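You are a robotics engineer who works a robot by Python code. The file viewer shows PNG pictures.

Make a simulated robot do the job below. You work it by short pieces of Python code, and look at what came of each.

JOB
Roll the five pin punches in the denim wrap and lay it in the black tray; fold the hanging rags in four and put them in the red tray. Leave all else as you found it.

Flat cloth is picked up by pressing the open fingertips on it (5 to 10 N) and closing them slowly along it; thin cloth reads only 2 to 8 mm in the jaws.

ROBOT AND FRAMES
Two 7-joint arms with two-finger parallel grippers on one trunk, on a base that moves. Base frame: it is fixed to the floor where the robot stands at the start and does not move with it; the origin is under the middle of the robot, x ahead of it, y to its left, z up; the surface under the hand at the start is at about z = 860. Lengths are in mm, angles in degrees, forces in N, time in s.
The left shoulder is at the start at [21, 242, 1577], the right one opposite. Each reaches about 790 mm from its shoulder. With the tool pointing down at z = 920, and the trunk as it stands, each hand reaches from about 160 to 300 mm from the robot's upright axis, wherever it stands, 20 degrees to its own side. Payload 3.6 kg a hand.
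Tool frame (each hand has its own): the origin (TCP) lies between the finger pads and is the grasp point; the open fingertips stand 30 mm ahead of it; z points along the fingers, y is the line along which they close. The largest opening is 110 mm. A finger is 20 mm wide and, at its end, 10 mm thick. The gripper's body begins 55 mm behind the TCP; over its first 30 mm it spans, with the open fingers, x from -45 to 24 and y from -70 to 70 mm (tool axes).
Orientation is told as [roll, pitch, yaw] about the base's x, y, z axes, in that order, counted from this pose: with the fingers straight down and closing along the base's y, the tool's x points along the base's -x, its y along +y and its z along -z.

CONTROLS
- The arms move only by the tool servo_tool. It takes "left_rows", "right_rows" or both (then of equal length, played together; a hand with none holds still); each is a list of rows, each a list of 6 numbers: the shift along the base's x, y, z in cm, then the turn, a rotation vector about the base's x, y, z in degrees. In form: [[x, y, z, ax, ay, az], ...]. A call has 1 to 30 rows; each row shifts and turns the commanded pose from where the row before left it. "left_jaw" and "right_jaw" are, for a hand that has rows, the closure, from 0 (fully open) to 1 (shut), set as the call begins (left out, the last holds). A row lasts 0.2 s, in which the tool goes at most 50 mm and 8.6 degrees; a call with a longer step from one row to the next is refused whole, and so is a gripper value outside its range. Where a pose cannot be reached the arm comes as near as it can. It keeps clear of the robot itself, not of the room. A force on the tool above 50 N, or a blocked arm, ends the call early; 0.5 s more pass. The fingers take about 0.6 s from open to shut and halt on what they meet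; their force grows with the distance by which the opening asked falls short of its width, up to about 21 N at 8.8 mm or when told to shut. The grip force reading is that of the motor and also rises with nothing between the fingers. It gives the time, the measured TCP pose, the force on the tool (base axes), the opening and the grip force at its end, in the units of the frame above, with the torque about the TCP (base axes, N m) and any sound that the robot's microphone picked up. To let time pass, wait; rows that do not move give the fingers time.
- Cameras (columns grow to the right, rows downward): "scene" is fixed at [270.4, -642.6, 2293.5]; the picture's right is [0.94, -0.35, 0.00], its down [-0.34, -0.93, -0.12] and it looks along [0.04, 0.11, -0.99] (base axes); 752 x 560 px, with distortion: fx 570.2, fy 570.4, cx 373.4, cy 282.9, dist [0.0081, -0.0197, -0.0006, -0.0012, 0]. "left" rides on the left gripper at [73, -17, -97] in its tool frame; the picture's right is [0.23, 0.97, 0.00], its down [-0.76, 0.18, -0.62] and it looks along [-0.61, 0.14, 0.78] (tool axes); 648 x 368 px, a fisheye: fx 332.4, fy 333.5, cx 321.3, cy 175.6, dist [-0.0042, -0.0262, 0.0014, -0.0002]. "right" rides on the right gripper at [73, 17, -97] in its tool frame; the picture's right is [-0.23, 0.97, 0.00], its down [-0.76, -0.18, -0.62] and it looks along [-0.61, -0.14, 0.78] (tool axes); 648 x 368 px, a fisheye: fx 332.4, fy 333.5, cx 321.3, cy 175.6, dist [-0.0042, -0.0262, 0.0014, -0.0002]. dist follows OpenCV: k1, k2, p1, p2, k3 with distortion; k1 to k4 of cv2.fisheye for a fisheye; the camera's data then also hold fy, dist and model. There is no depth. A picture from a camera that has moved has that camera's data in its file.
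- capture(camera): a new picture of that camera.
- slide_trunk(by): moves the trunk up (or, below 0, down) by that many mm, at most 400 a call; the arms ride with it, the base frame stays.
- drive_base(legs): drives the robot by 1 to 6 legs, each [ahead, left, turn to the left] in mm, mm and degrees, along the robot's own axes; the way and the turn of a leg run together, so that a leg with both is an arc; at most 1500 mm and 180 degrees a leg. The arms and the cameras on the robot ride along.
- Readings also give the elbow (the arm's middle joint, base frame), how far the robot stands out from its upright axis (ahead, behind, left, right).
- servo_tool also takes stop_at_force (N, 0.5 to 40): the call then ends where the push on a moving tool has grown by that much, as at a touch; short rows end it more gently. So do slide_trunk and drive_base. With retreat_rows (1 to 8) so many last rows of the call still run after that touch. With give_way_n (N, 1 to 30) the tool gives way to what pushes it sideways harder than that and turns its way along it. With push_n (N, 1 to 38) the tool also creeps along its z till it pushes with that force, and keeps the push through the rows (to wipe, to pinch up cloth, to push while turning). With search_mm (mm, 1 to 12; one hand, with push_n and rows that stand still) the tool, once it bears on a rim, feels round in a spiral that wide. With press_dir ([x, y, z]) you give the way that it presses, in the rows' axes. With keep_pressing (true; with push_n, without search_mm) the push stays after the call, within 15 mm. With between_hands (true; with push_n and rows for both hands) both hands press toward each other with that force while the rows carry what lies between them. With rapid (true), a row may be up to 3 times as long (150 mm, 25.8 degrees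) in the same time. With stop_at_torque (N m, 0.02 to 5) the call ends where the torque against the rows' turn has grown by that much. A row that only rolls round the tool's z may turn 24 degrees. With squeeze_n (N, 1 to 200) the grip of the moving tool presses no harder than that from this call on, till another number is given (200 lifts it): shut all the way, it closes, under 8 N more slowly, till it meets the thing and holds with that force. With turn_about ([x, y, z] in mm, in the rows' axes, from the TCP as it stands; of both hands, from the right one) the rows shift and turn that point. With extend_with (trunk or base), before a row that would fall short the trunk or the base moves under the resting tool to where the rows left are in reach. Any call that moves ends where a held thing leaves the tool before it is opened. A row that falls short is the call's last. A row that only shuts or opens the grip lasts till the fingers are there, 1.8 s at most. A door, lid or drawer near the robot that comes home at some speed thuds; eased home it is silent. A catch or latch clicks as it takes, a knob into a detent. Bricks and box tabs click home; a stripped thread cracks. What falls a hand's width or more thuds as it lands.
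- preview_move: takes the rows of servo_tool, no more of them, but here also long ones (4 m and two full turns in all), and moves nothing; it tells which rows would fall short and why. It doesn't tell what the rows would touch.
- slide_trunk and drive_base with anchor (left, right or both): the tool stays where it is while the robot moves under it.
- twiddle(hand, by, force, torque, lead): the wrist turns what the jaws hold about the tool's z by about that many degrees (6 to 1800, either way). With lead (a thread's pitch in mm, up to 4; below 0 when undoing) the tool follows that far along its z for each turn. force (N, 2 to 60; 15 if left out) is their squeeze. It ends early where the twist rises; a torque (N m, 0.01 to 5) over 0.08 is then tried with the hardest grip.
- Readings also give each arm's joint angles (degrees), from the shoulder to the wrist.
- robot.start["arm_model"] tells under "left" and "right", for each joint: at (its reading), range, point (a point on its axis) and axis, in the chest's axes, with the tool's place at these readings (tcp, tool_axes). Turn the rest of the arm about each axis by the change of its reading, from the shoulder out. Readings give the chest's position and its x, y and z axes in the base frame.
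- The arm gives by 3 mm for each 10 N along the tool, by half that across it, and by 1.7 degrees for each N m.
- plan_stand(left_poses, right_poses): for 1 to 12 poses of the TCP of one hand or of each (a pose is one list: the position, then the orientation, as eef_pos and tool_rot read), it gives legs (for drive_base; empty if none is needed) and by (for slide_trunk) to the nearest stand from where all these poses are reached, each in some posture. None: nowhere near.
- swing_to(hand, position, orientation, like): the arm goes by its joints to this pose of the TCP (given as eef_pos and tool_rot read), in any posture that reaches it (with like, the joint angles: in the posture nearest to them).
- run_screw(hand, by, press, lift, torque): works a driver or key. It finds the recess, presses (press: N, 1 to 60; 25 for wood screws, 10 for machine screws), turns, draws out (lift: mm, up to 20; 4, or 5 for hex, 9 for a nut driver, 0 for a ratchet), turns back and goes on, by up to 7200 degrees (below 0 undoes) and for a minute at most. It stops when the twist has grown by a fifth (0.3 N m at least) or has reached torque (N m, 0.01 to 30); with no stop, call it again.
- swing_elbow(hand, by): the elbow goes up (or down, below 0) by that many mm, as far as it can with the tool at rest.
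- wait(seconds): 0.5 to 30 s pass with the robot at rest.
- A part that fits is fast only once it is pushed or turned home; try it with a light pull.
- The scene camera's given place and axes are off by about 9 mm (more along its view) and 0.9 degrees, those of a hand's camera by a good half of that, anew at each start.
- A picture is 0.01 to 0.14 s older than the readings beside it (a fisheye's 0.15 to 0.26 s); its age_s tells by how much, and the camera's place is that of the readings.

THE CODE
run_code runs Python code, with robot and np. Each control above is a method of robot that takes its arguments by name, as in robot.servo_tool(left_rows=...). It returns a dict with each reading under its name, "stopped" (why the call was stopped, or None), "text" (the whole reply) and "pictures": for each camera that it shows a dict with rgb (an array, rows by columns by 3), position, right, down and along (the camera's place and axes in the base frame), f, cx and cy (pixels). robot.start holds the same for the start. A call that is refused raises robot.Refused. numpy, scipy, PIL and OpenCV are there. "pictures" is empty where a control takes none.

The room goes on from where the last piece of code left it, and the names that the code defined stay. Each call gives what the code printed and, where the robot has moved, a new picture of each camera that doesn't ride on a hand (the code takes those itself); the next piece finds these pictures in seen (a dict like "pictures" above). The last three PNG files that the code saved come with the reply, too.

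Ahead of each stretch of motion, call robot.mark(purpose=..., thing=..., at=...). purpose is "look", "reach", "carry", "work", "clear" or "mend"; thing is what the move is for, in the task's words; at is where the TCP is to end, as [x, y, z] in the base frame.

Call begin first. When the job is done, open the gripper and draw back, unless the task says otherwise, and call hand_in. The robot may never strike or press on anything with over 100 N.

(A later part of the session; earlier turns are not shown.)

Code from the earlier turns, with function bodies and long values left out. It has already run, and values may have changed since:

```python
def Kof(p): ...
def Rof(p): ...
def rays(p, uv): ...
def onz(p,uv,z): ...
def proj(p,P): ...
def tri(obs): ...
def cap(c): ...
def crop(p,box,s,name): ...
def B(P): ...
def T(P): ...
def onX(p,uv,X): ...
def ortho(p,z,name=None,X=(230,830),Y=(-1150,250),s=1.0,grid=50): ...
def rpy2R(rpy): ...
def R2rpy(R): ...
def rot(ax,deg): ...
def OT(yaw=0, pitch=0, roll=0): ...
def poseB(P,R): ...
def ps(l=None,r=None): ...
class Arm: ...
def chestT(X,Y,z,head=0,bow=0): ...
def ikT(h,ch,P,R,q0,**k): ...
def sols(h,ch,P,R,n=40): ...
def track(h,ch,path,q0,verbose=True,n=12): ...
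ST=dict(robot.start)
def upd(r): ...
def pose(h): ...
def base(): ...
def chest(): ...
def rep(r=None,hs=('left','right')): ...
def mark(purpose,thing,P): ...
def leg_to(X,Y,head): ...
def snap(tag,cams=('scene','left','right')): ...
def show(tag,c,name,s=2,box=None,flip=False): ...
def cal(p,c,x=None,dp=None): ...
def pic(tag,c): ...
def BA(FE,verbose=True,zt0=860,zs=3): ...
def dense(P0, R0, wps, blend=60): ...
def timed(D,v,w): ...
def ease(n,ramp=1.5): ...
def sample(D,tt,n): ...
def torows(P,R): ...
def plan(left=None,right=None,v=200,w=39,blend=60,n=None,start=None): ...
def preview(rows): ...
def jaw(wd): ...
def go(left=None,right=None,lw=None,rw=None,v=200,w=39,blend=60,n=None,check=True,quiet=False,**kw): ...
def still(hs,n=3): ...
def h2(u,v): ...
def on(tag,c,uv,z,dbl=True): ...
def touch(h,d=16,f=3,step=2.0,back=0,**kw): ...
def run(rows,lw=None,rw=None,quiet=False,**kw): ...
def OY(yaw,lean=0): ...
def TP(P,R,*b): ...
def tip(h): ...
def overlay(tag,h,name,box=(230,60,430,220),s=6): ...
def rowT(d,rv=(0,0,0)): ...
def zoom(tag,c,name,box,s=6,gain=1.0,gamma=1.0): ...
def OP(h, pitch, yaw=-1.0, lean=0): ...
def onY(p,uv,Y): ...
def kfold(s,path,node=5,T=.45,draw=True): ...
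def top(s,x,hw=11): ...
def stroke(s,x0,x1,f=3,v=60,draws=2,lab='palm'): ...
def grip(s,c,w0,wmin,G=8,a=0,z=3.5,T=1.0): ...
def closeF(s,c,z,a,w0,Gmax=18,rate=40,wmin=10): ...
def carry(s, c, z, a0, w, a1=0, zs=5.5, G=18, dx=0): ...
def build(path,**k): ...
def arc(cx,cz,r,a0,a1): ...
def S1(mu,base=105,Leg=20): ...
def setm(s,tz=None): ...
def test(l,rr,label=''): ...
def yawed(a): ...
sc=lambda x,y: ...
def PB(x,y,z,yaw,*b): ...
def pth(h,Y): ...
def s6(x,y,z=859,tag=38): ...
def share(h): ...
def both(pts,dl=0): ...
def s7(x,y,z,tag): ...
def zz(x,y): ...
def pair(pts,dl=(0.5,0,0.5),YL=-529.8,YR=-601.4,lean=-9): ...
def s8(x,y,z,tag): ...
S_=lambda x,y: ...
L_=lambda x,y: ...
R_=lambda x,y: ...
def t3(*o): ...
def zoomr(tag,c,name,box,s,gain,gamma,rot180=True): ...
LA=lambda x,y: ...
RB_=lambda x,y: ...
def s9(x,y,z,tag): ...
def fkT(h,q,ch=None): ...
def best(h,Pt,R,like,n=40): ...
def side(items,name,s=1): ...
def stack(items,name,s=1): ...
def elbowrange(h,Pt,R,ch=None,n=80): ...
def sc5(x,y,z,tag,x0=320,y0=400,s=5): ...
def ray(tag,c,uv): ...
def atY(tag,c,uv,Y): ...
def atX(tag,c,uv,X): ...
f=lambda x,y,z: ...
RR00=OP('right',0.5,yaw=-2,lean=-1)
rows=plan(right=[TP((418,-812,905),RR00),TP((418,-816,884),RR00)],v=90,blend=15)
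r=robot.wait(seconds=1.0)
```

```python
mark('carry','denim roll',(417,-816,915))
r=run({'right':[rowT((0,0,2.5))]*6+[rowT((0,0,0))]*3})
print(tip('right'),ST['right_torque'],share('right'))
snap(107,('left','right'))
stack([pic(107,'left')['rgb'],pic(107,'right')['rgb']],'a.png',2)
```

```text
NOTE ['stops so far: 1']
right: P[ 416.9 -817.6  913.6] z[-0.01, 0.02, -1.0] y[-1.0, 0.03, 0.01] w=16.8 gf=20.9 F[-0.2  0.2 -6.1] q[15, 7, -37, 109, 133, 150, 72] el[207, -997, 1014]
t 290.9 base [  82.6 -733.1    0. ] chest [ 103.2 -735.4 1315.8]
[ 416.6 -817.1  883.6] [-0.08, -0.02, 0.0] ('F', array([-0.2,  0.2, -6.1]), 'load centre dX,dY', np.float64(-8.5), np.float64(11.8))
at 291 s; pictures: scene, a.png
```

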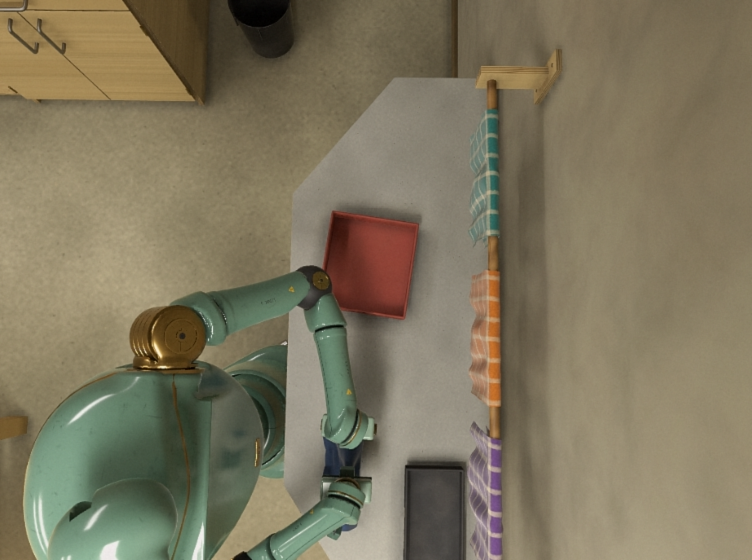

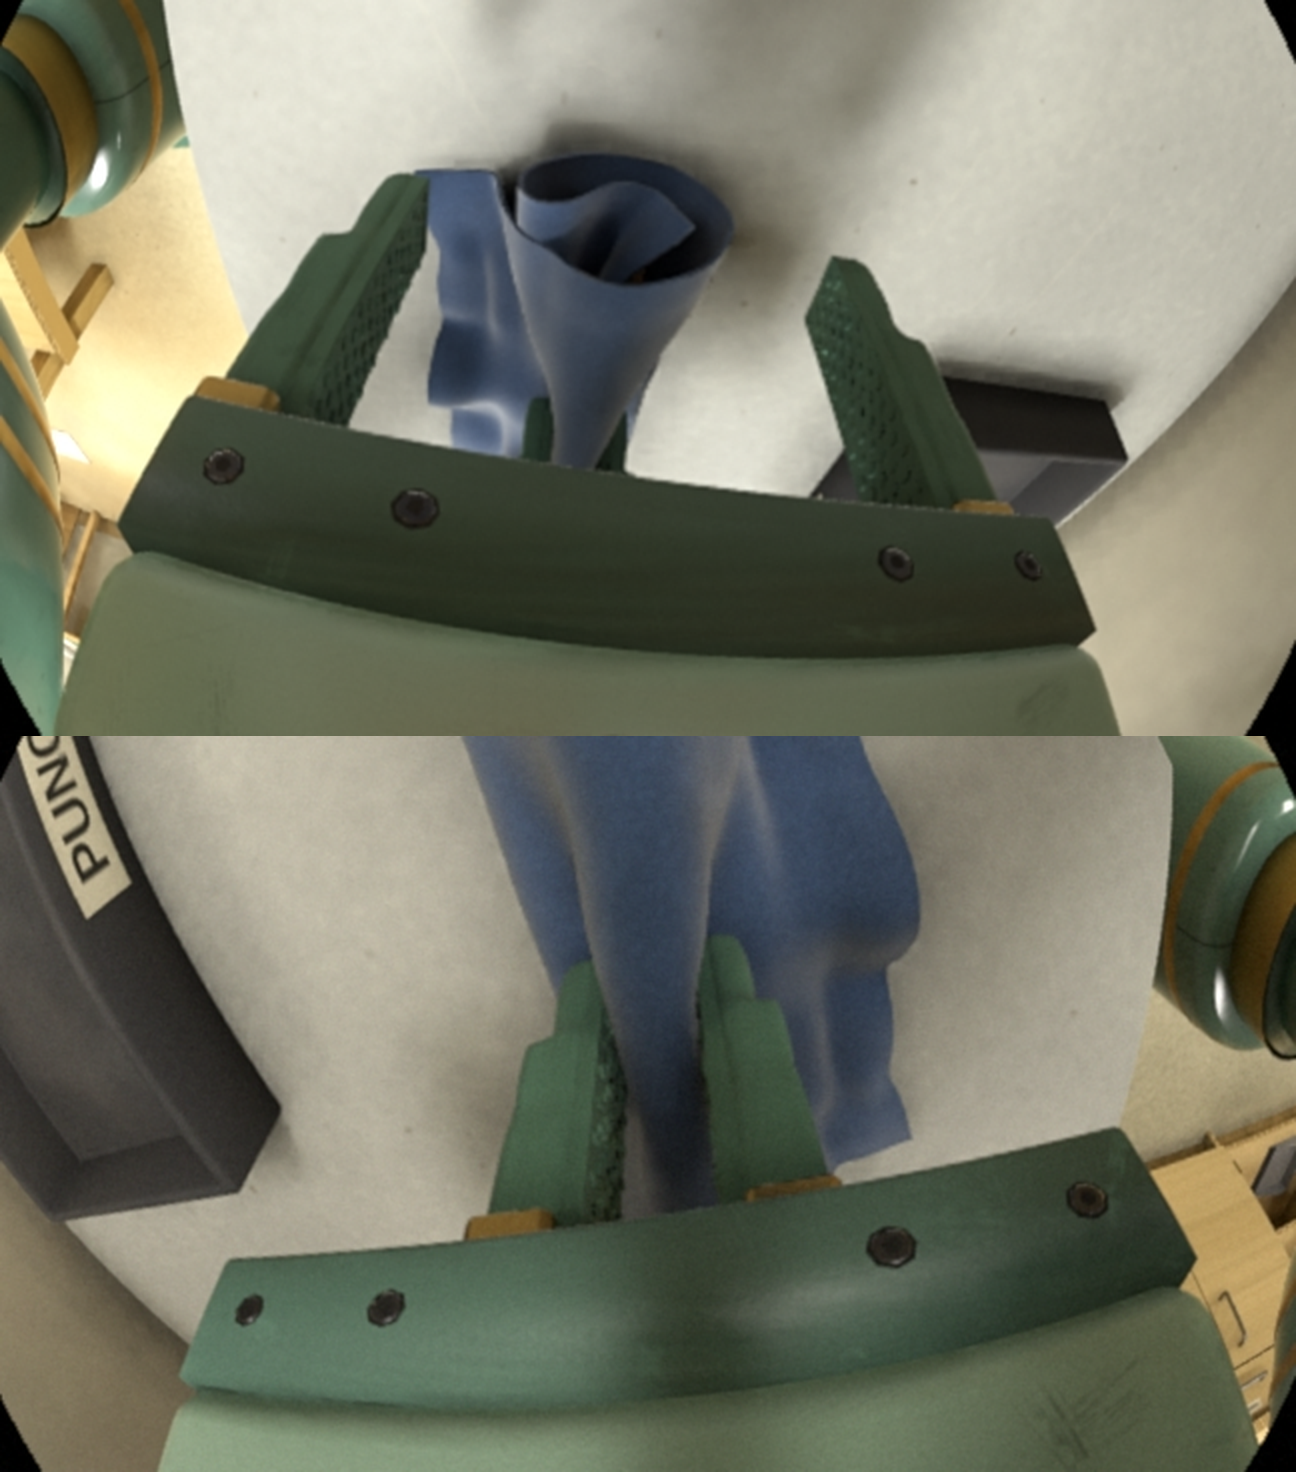

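```python
mark('carry','denim roll',(640,-938,955))
R_w=[TP((428,-828,912),OP('right',-6,yaw=-1,lean=-1)),TP((490,-868,942),OP('right',-28,yaw=0,lean=-1))]
rows=plan(right=R_w,v=90,w=24,blend=25)
print(len(rows['right']),preview(rows))
r=run(rows)
print(tip('right'),ST['right_torque'])
snap(108)
stack([pic(108,'left')['rgb'],pic(108,'right')['rgb']],'a.png',2)
side([pic(t,'scene')['rgb'][400:560,300:490] for t in (108,)],'c.png',5)
```

```text
8 every row is in reach
NOTE ['stops so far: 1']
right: P[ 475.6 -868.8  969.2] z[0.47, 0.02, -0.88] y[-0.88, 0.0, -0.47] w=16.8 gf=20.8 F[ 0.   0.4 -6.5] q[7, 8, -28, 124, 135, 121, 77] el[167, -1010, 1006]
t 293.5 base [  82.6 -733.1    0. ] chest [ 103.3 -735.7 1315.7]
[ 489.8 -868.2  942.8] [-0.06, 0.1, -0.02]
at 294 s; pictures: scene, a.png, c.png
```

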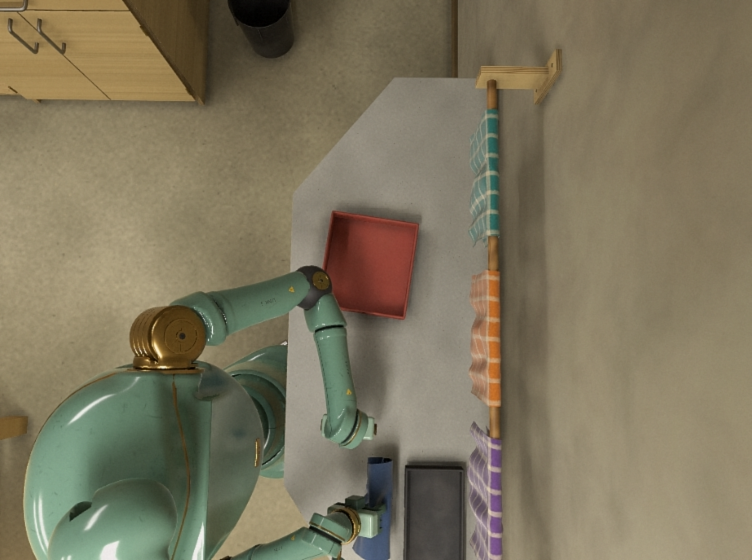

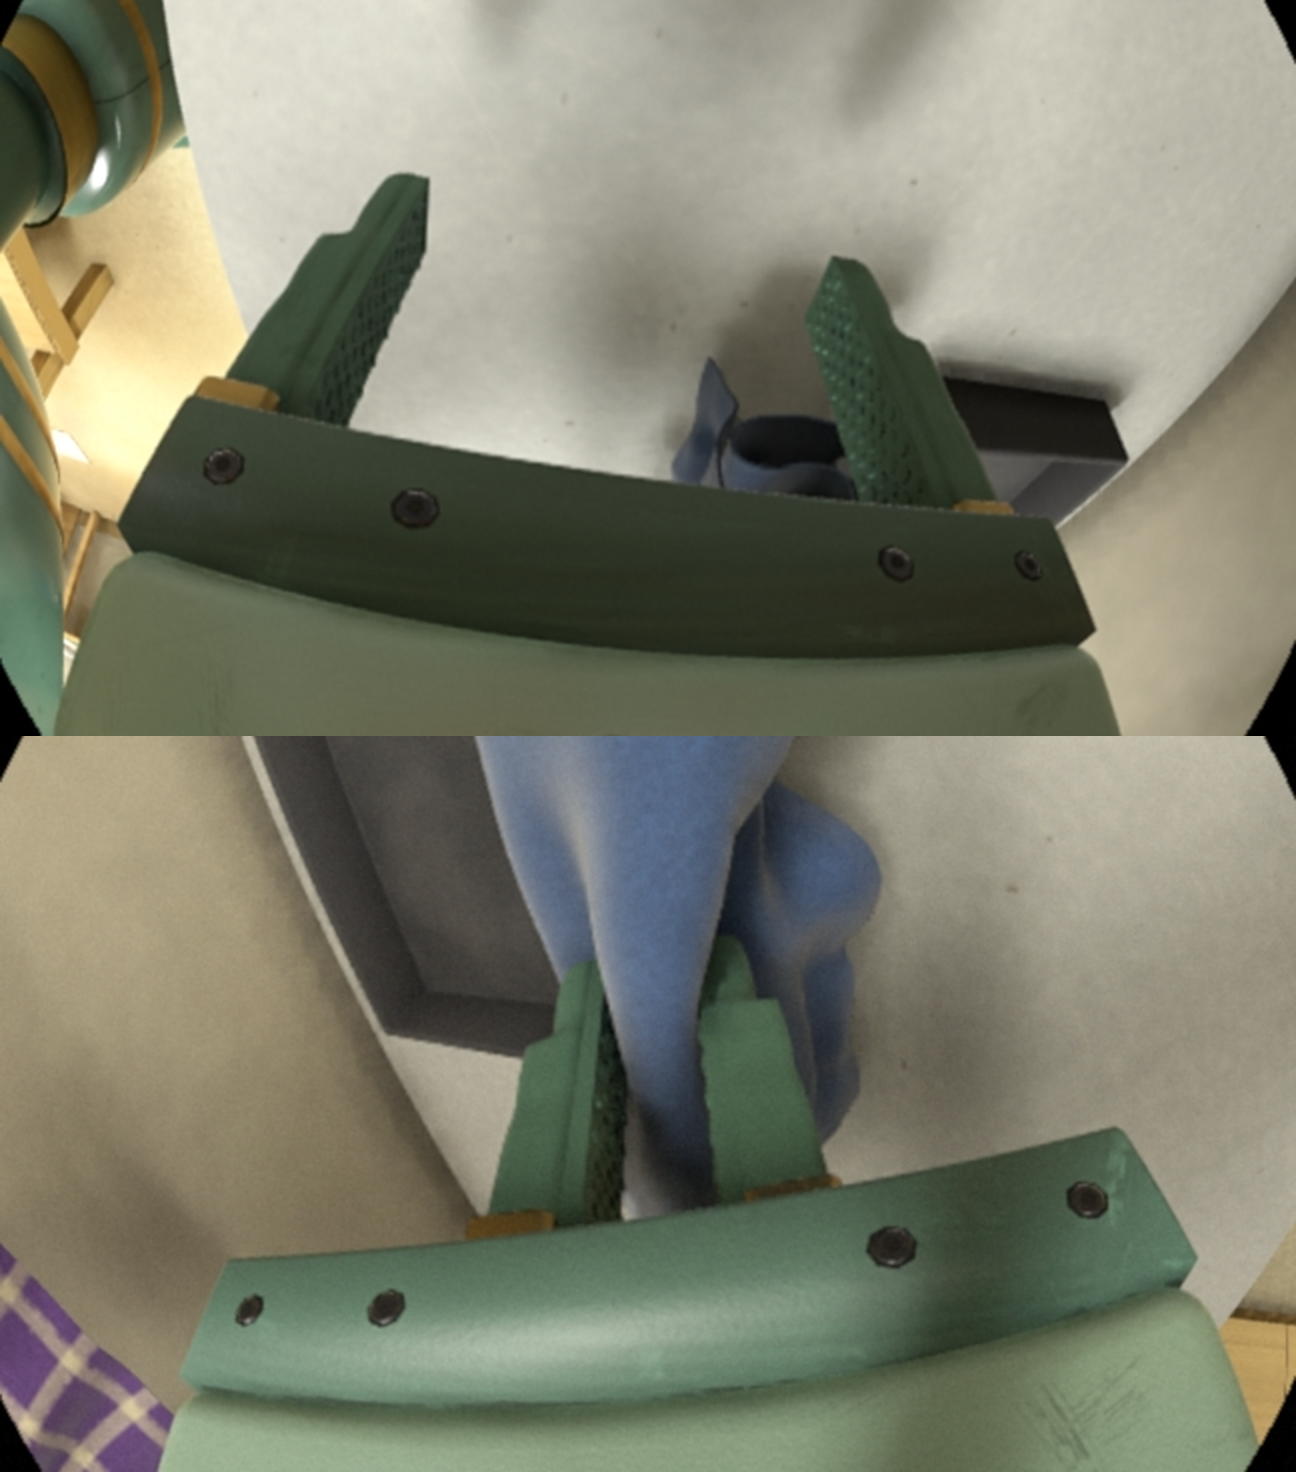

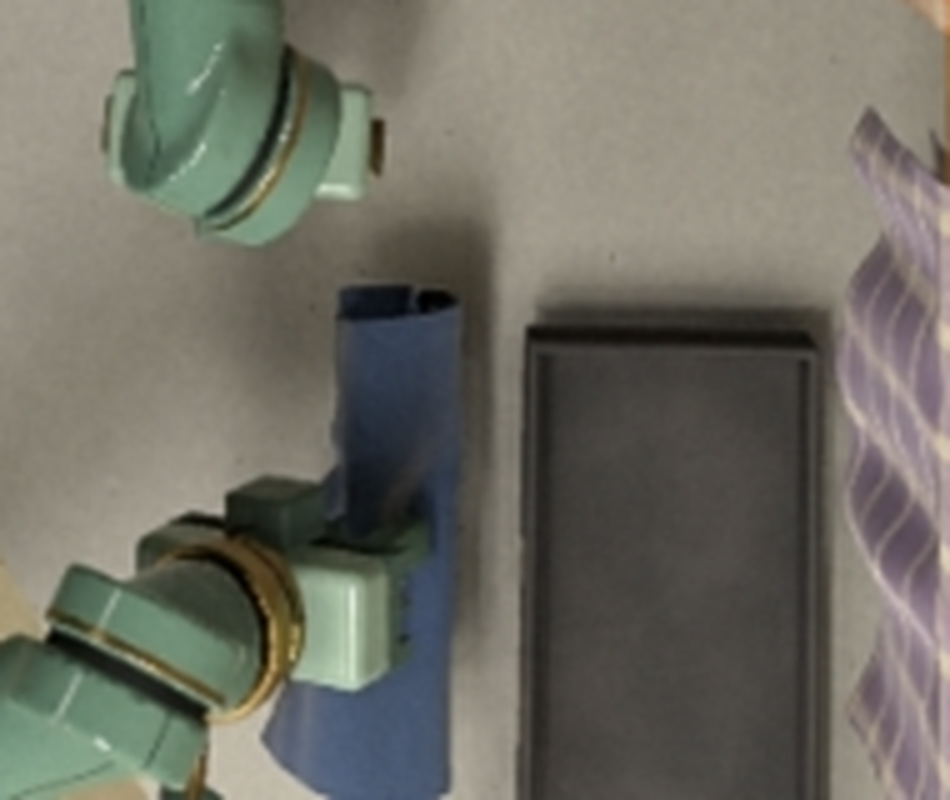

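```python
R45=OP('right',-45,yaw=0.5,lean=-1)
R_w=[TP((560,-925,948),OP('right',-40,yaw=0.5,lean=-1)),TP((648,-938,942),R45),TP((647,-938,912),R45)]
rows=plan(right=R_w,v=110,w=24,blend=22)
print(len(rows['right']),preview(rows))
r=run(rows)
print(tip('right'),ST['right_torque'])
snap(109)
stack([pic(109,'left')['rgb'],pic(109,'right')['rgb']],'a.png',2)
side([pic(t,'scene')['rgb'][420:560,330:490] for t in (109,)],'c.png',6)
```

```text
11 every row is in reach
NOTE ['stops so far: 1']
right: P[ 625.6 -937.7  933.9] z[0.7, 0.02, -0.71] y[-0.71, -0.01, -0.7] w=16.8 gf=20.9 F[-0.1  0.4 -6.2] q[15, 5, -11, 96, 159, 73, 81] el[212, -997, 1016]
t 297.0 base [  82.6 -733.1    0. ] chest [ 103.4 -735.7 1316.1]
[ 646.7 -937.   912.6] [0.0, 0.14, -0.02]
at 297 s; pictures: scene, a.png, c.png
```

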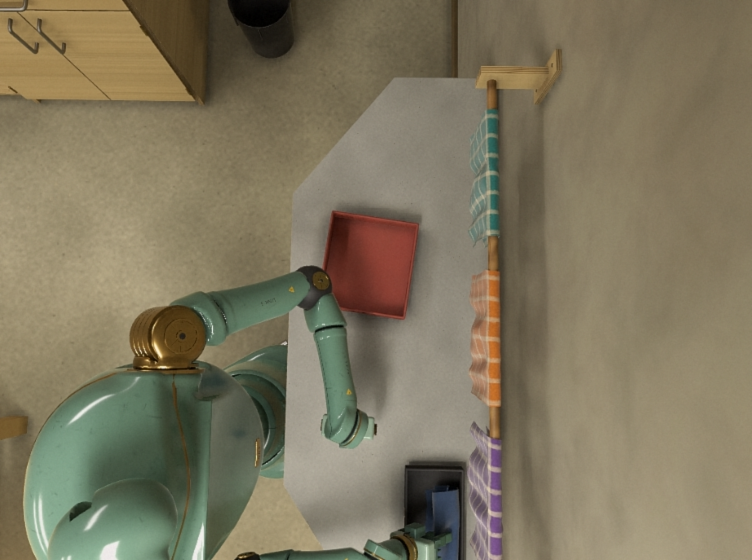

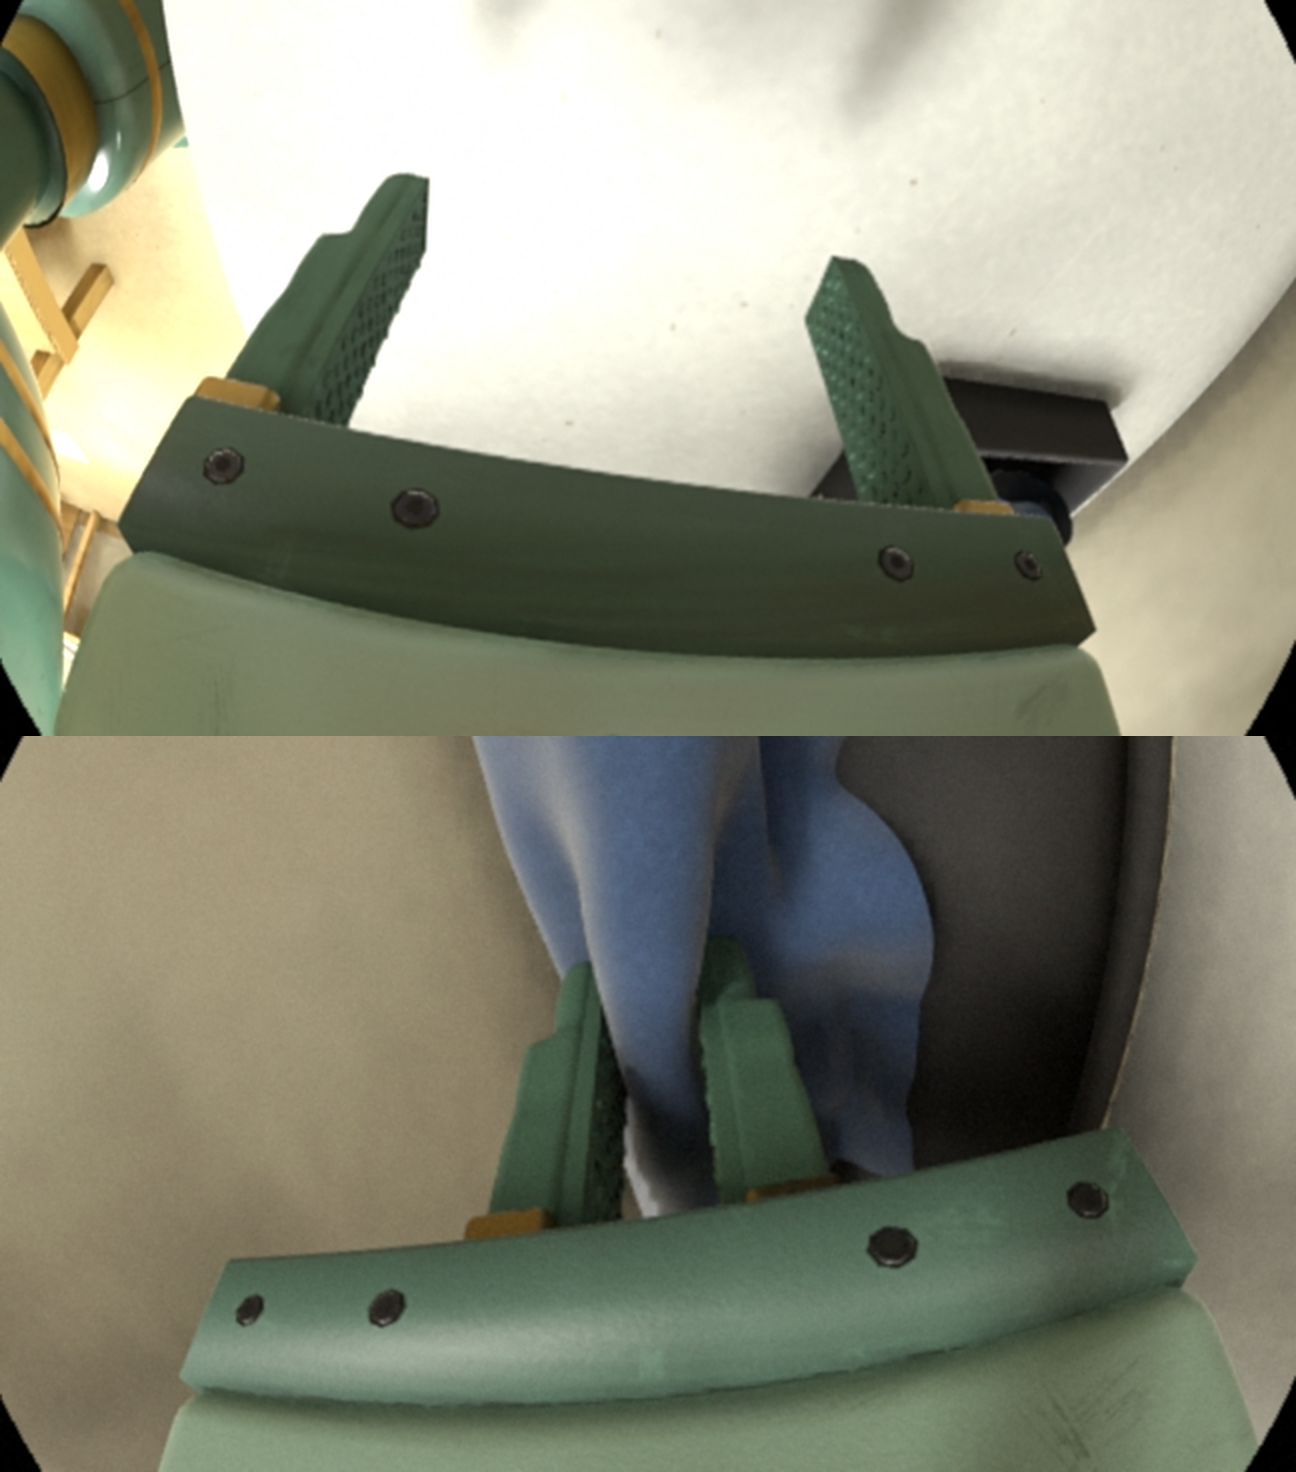

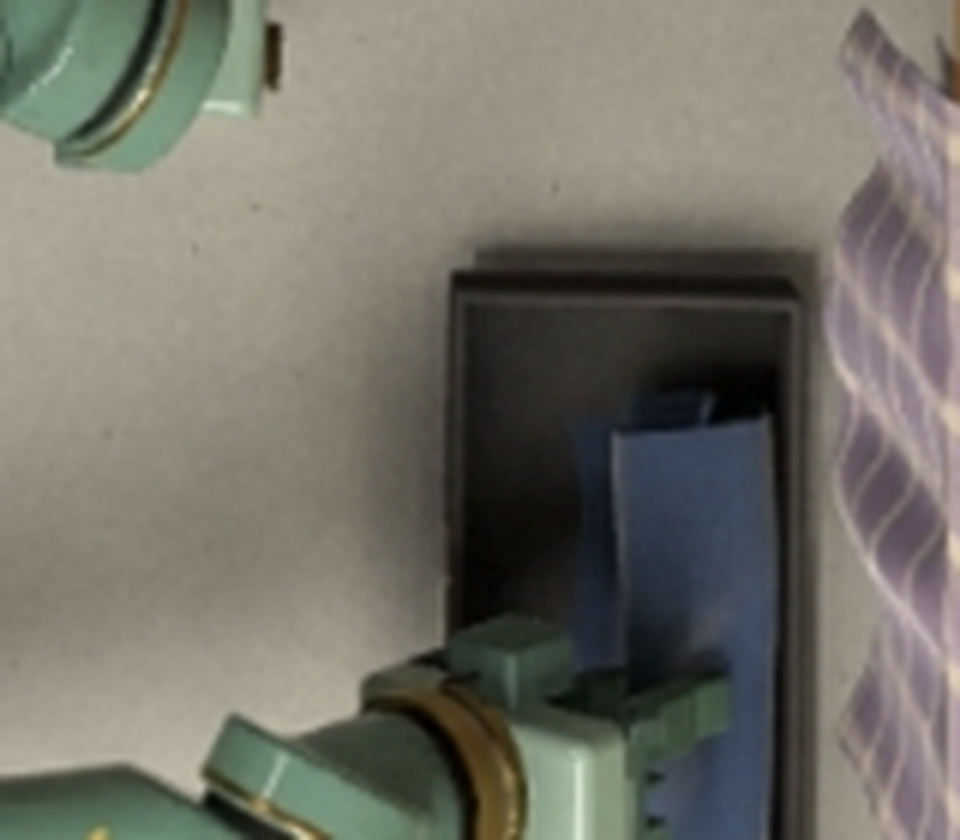

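```python
print('tail edge',on(109,'right',[(838,30),(900,110),(933,200),(915,380)],862))
R58=OP('right',-58,yaw=0.5,lean=-1)
rows=plan(right=[TP((668,-938,938),R58)],v=60,w=18)
print(len(rows['right']),preview(rows))
r=run({'right':rows['right']+[rowT((0,0,0))]})
print(tip('right'),ST['right_torque'])
snap(110)
stack([pic(110,'left')['rgb'],pic(110,'right')['rgb']],'a.png',2)
side([pic(t,'scene')['rgb'][420:560,330:490] for t in (110,)],'c.png',6)
```

```text
tail edge [[ 628.5 -975.5  862. ]
 [ 614.1 -957.9  862. ]
 [ 606.  -936.6  862. ]
 [ 608.8 -877.2  862. ]]
5 every row is in reach
NOTE ['stops so far: 1']
right: P[ 643.  -938.7  953.7] z[0.85, 0.03, -0.53] y[-0.53, -0.01, -0.85] w=17.2 gf=20.8 F[ 0.3  0.7 -6.5] q[12, 2, -8, 96, 161, 54, 85] el[197, -986, 1011]
t 298.6 base [  82.6 -733.1    0. ] chest [ 103.5 -735.7 1316.1]
[ 668.5 -938.   937.9] [-0.02, 0.18, -0.08]
at 299 s; pictures: scene, a.png, c.png
```

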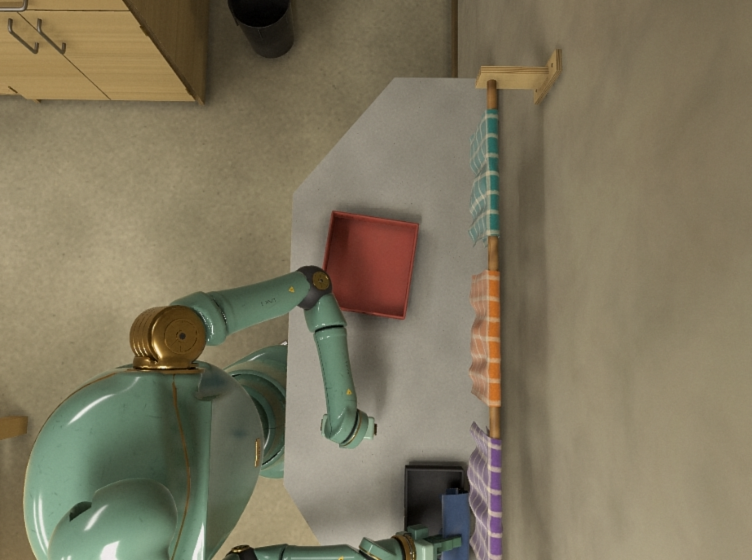

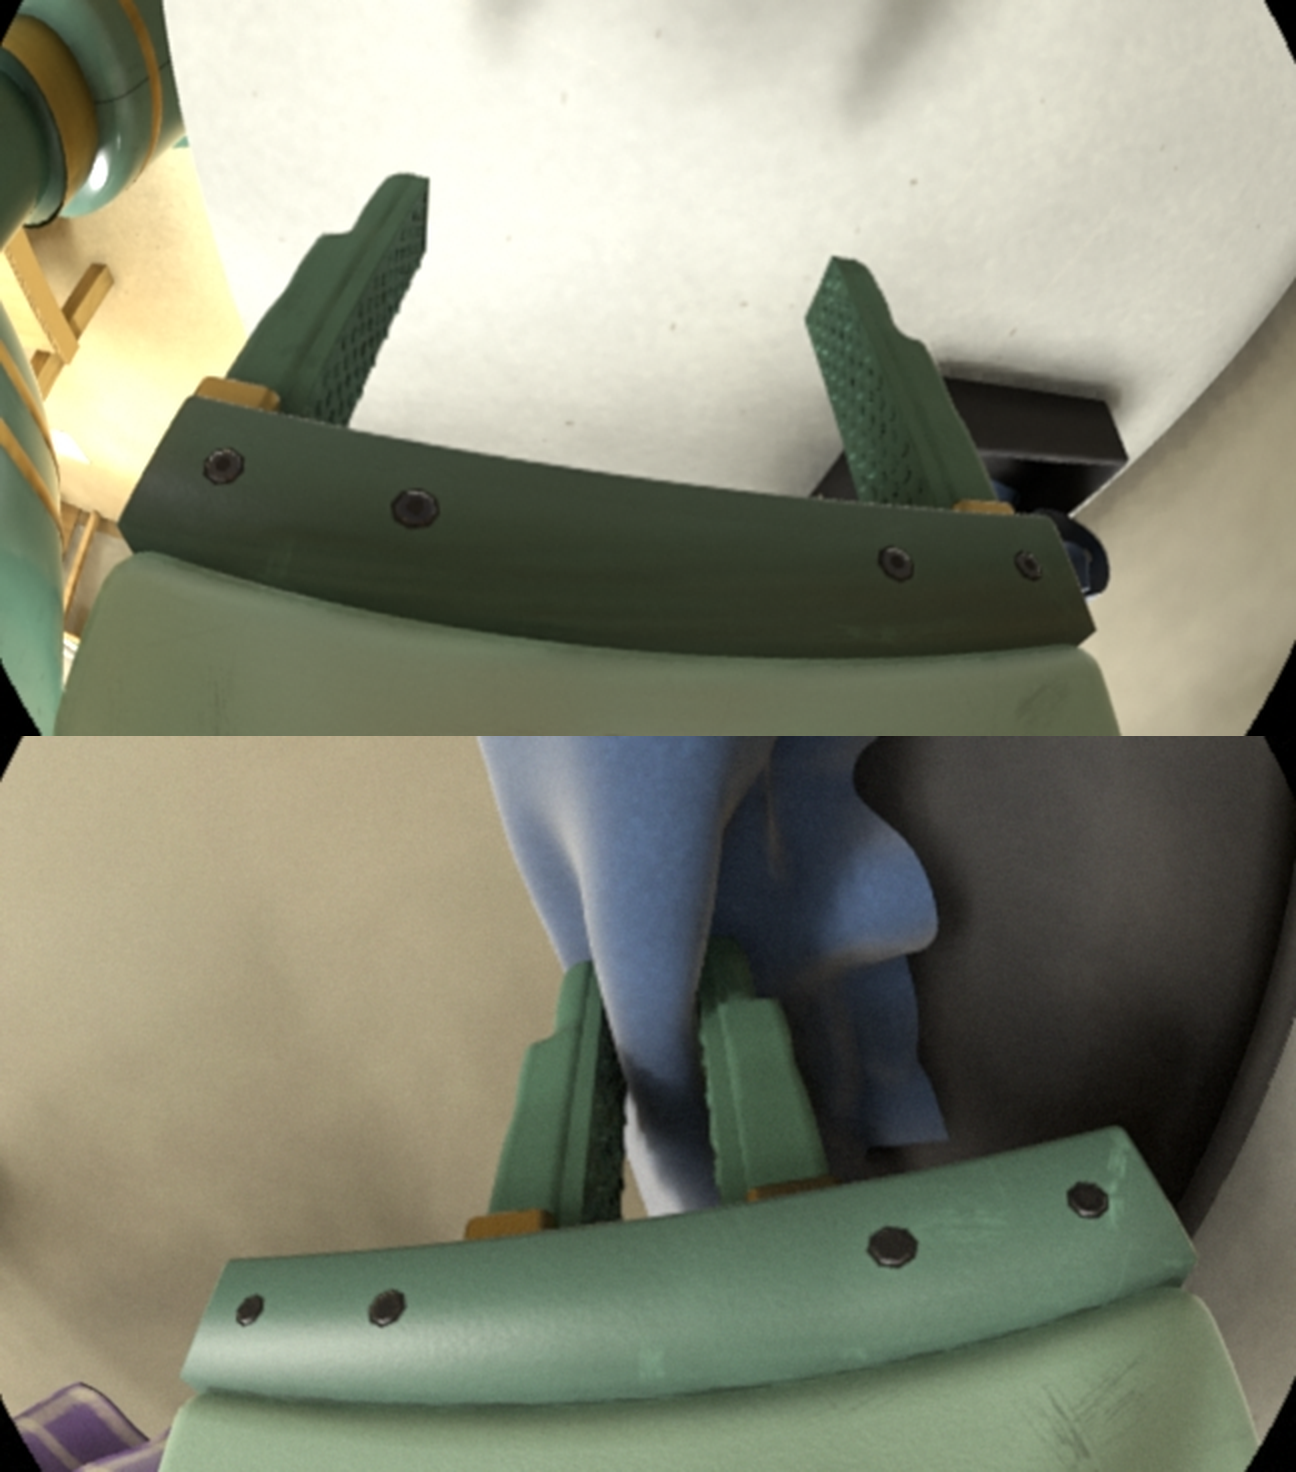

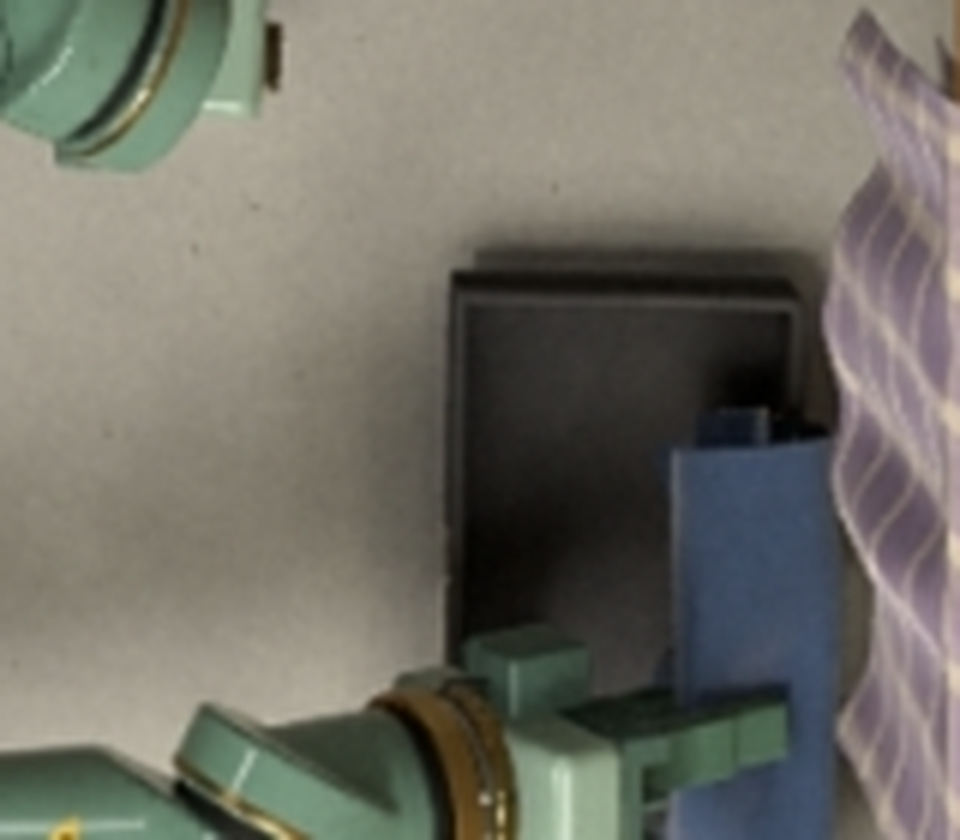

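```python
mark('carry','denim roll',(592,-938,906))
O=lambda p: OP('right',p,yaw=0.5,lean=-1)
R_w=[TP((660,-938,928),O(-58)),TP((643,-938,920),O(-57)),TP((624,-938,907),O(-50)),TP((612,-938,894),O(-44))]
rows=plan(right=R_w,v=45,w=16,blend=10)
print(len(rows['right']),preview(rows))
r=run(rows)
print(tip('right'),ST['right_torque'])
snap(111)
stack([pic(111,'left')['rgb'],pic(111,'right')['rgb']],'a.png',2)
side([pic(t,'scene')['rgb'][420:560,330:490] for t in (111,)],'c.png',6)
```

```text
9 every row is in reach
NOTE ['stops so far: 1']
right: P[ 590.8 -938.7  917.6] z[0.69, 0.02, -0.72] y[-0.72, -0.01, -0.69] w=16.8 gf=20.3 F[ 1.2  0.6 -3.5] q[8, 5, -11, 101, 158, 73, 82] el[178, -1000, 1008]
t 300.8 base [  82.6 -733.1    0. ] chest [ 103.2 -735.7 1316.3]
[ 611.6 -938.1  896. ] [-0.05, 0.06, -0.04]
at 301 s; pictures: scene, a.png, c.png
```

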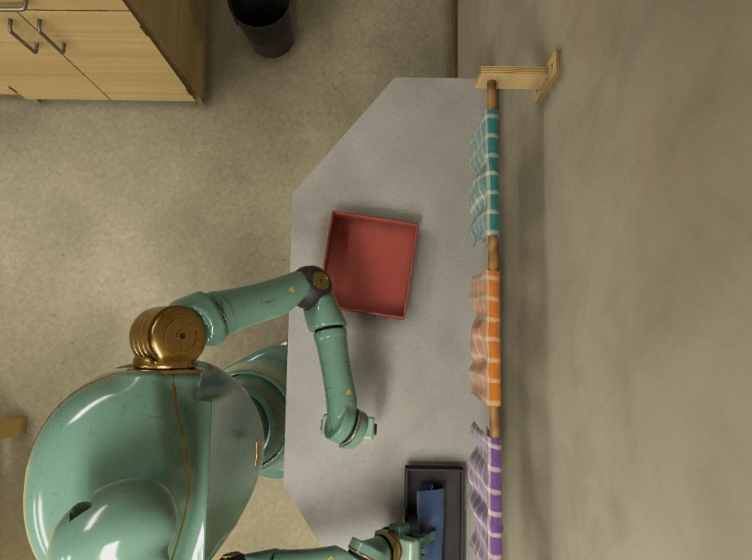

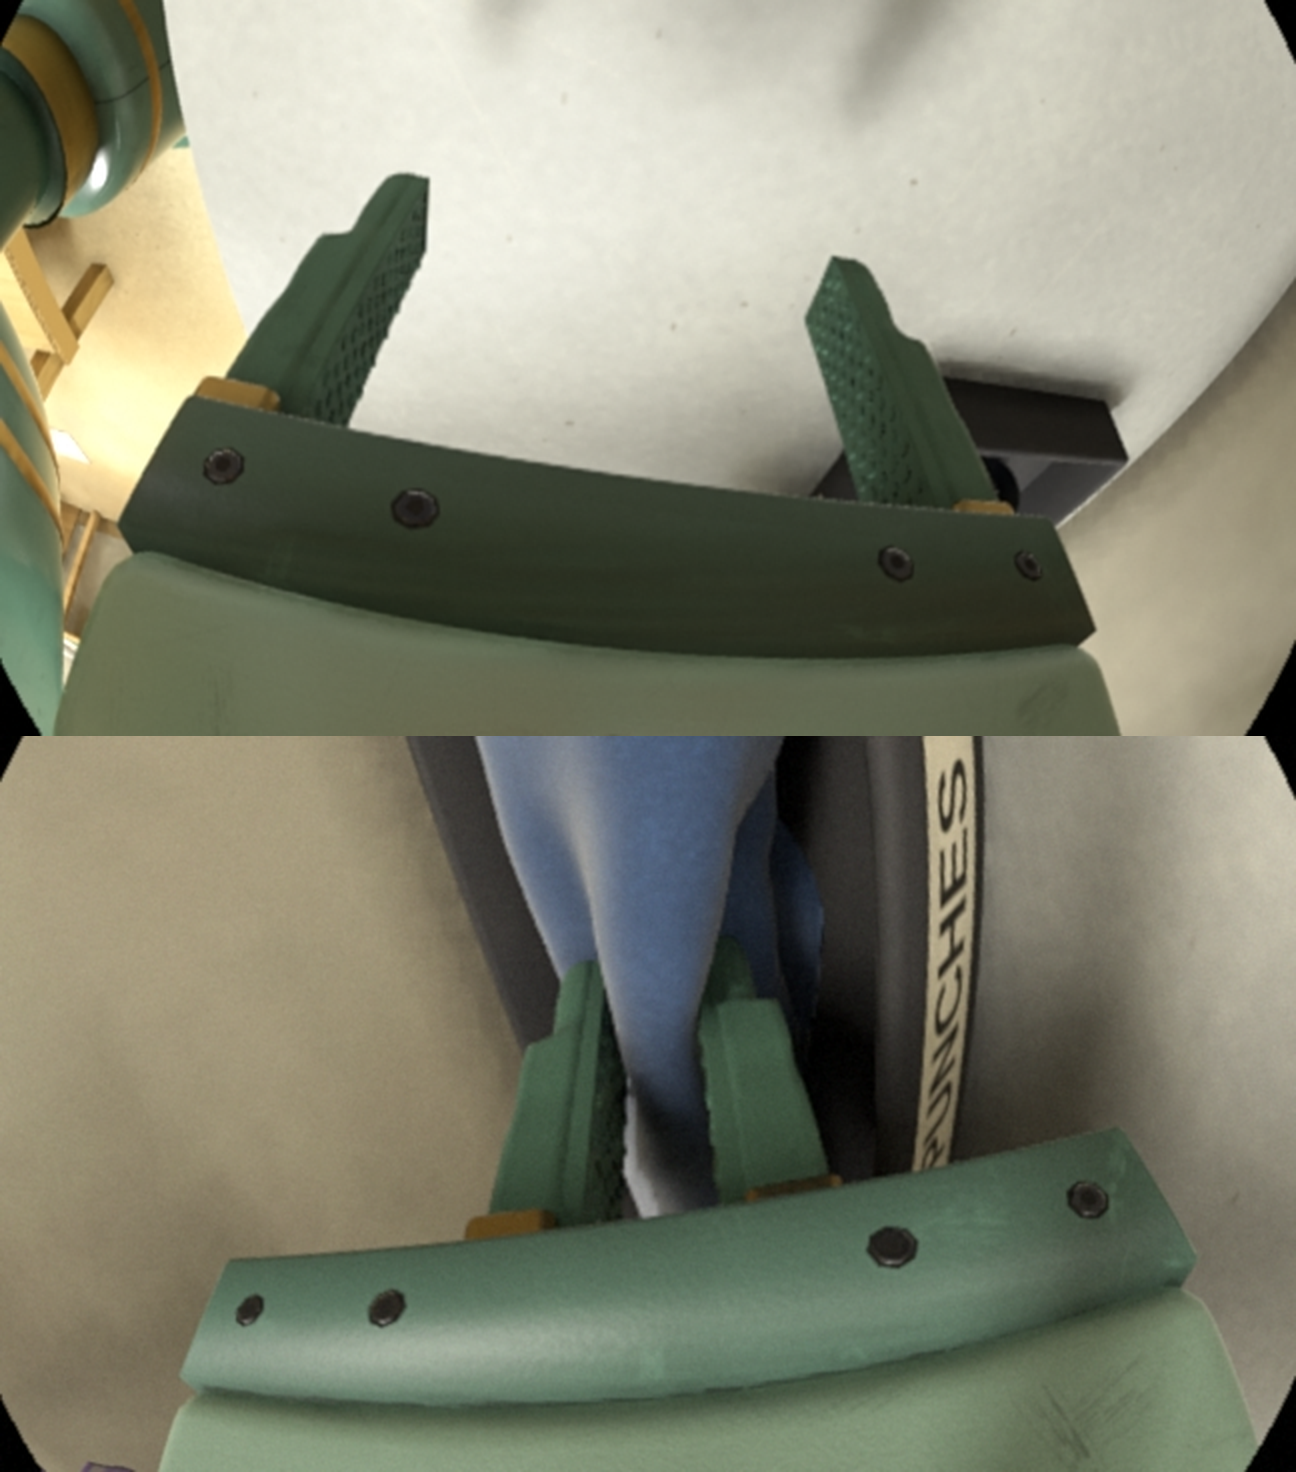

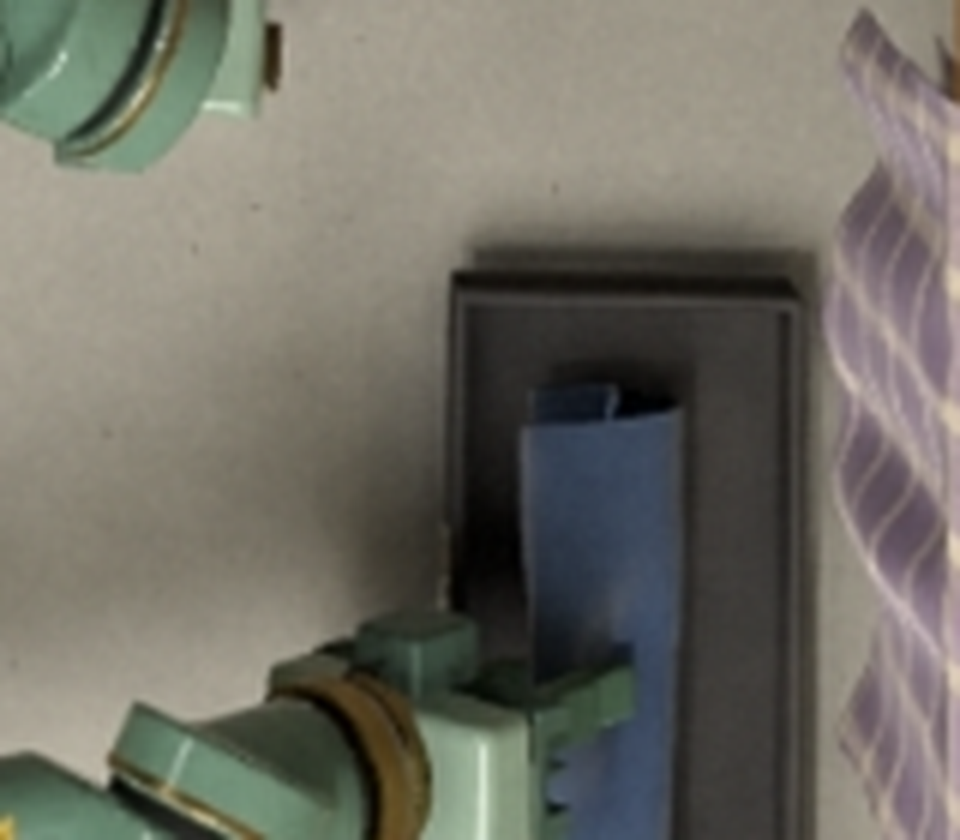

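```python
r=run({'right':[rowT((-1,0,-2.5)),rowT((-1,0,-2.5)),rowT((0,0,0))]})
mark('clear','denim roll',(540,-938,985))
r=run({'right':[rowT((1.5,0,0)),rowT((1.5,0,0)),rowT((0,0,0))]},rw=26,quiet=True)
r=run({'right':[rowT((4,0,2)),rowT((4,0,3)),rowT((0,0,0))]},rw=48)
print(tip('right'))
snap(112)
stack([pic(112,'left')['rgb'],pic(112,'right')['rgb']],'a.png',2)
side([pic(t,'scene')['rgb'][420:560,330:490] for t in (112,)],'c.png',6)
```

```text
NOTE ['stops so far: 1']
right: P[ 589.9 -938.5  914.2] z[0.7, 0.02, -0.72] y[-0.72, -0.01, -0.7] w=16.8 gf=20.6 F[ 2.8 -0.4  2.2] q[8, 5, -11, 101, 158, 72, 82] el[176, -998, 1007]
t 301.7 base [  82.6 -733.2    0. ] chest [ 102.8 -735.5 1316.3]
NOTE ['stops so far: 1']
NOTE ['stops so far: 1']
right: P[ 599.2 -938.8  915.5] z[0.69, 0.02, -0.72] y[-0.72, -0.0, -0.69] w=47.9 gf=0.3 F[-1.4  0.2  0.4] q[10, 5, -11, 99, 158, 72, 82] el[187, -997, 1009]
t 303.8 base [  82.6 -733.1    0. ] chest [ 102.5 -735.4 1316.1]
[ 620.  -938.1  893.8]
at 304 s; pictures: scene, a.png, c.png
```

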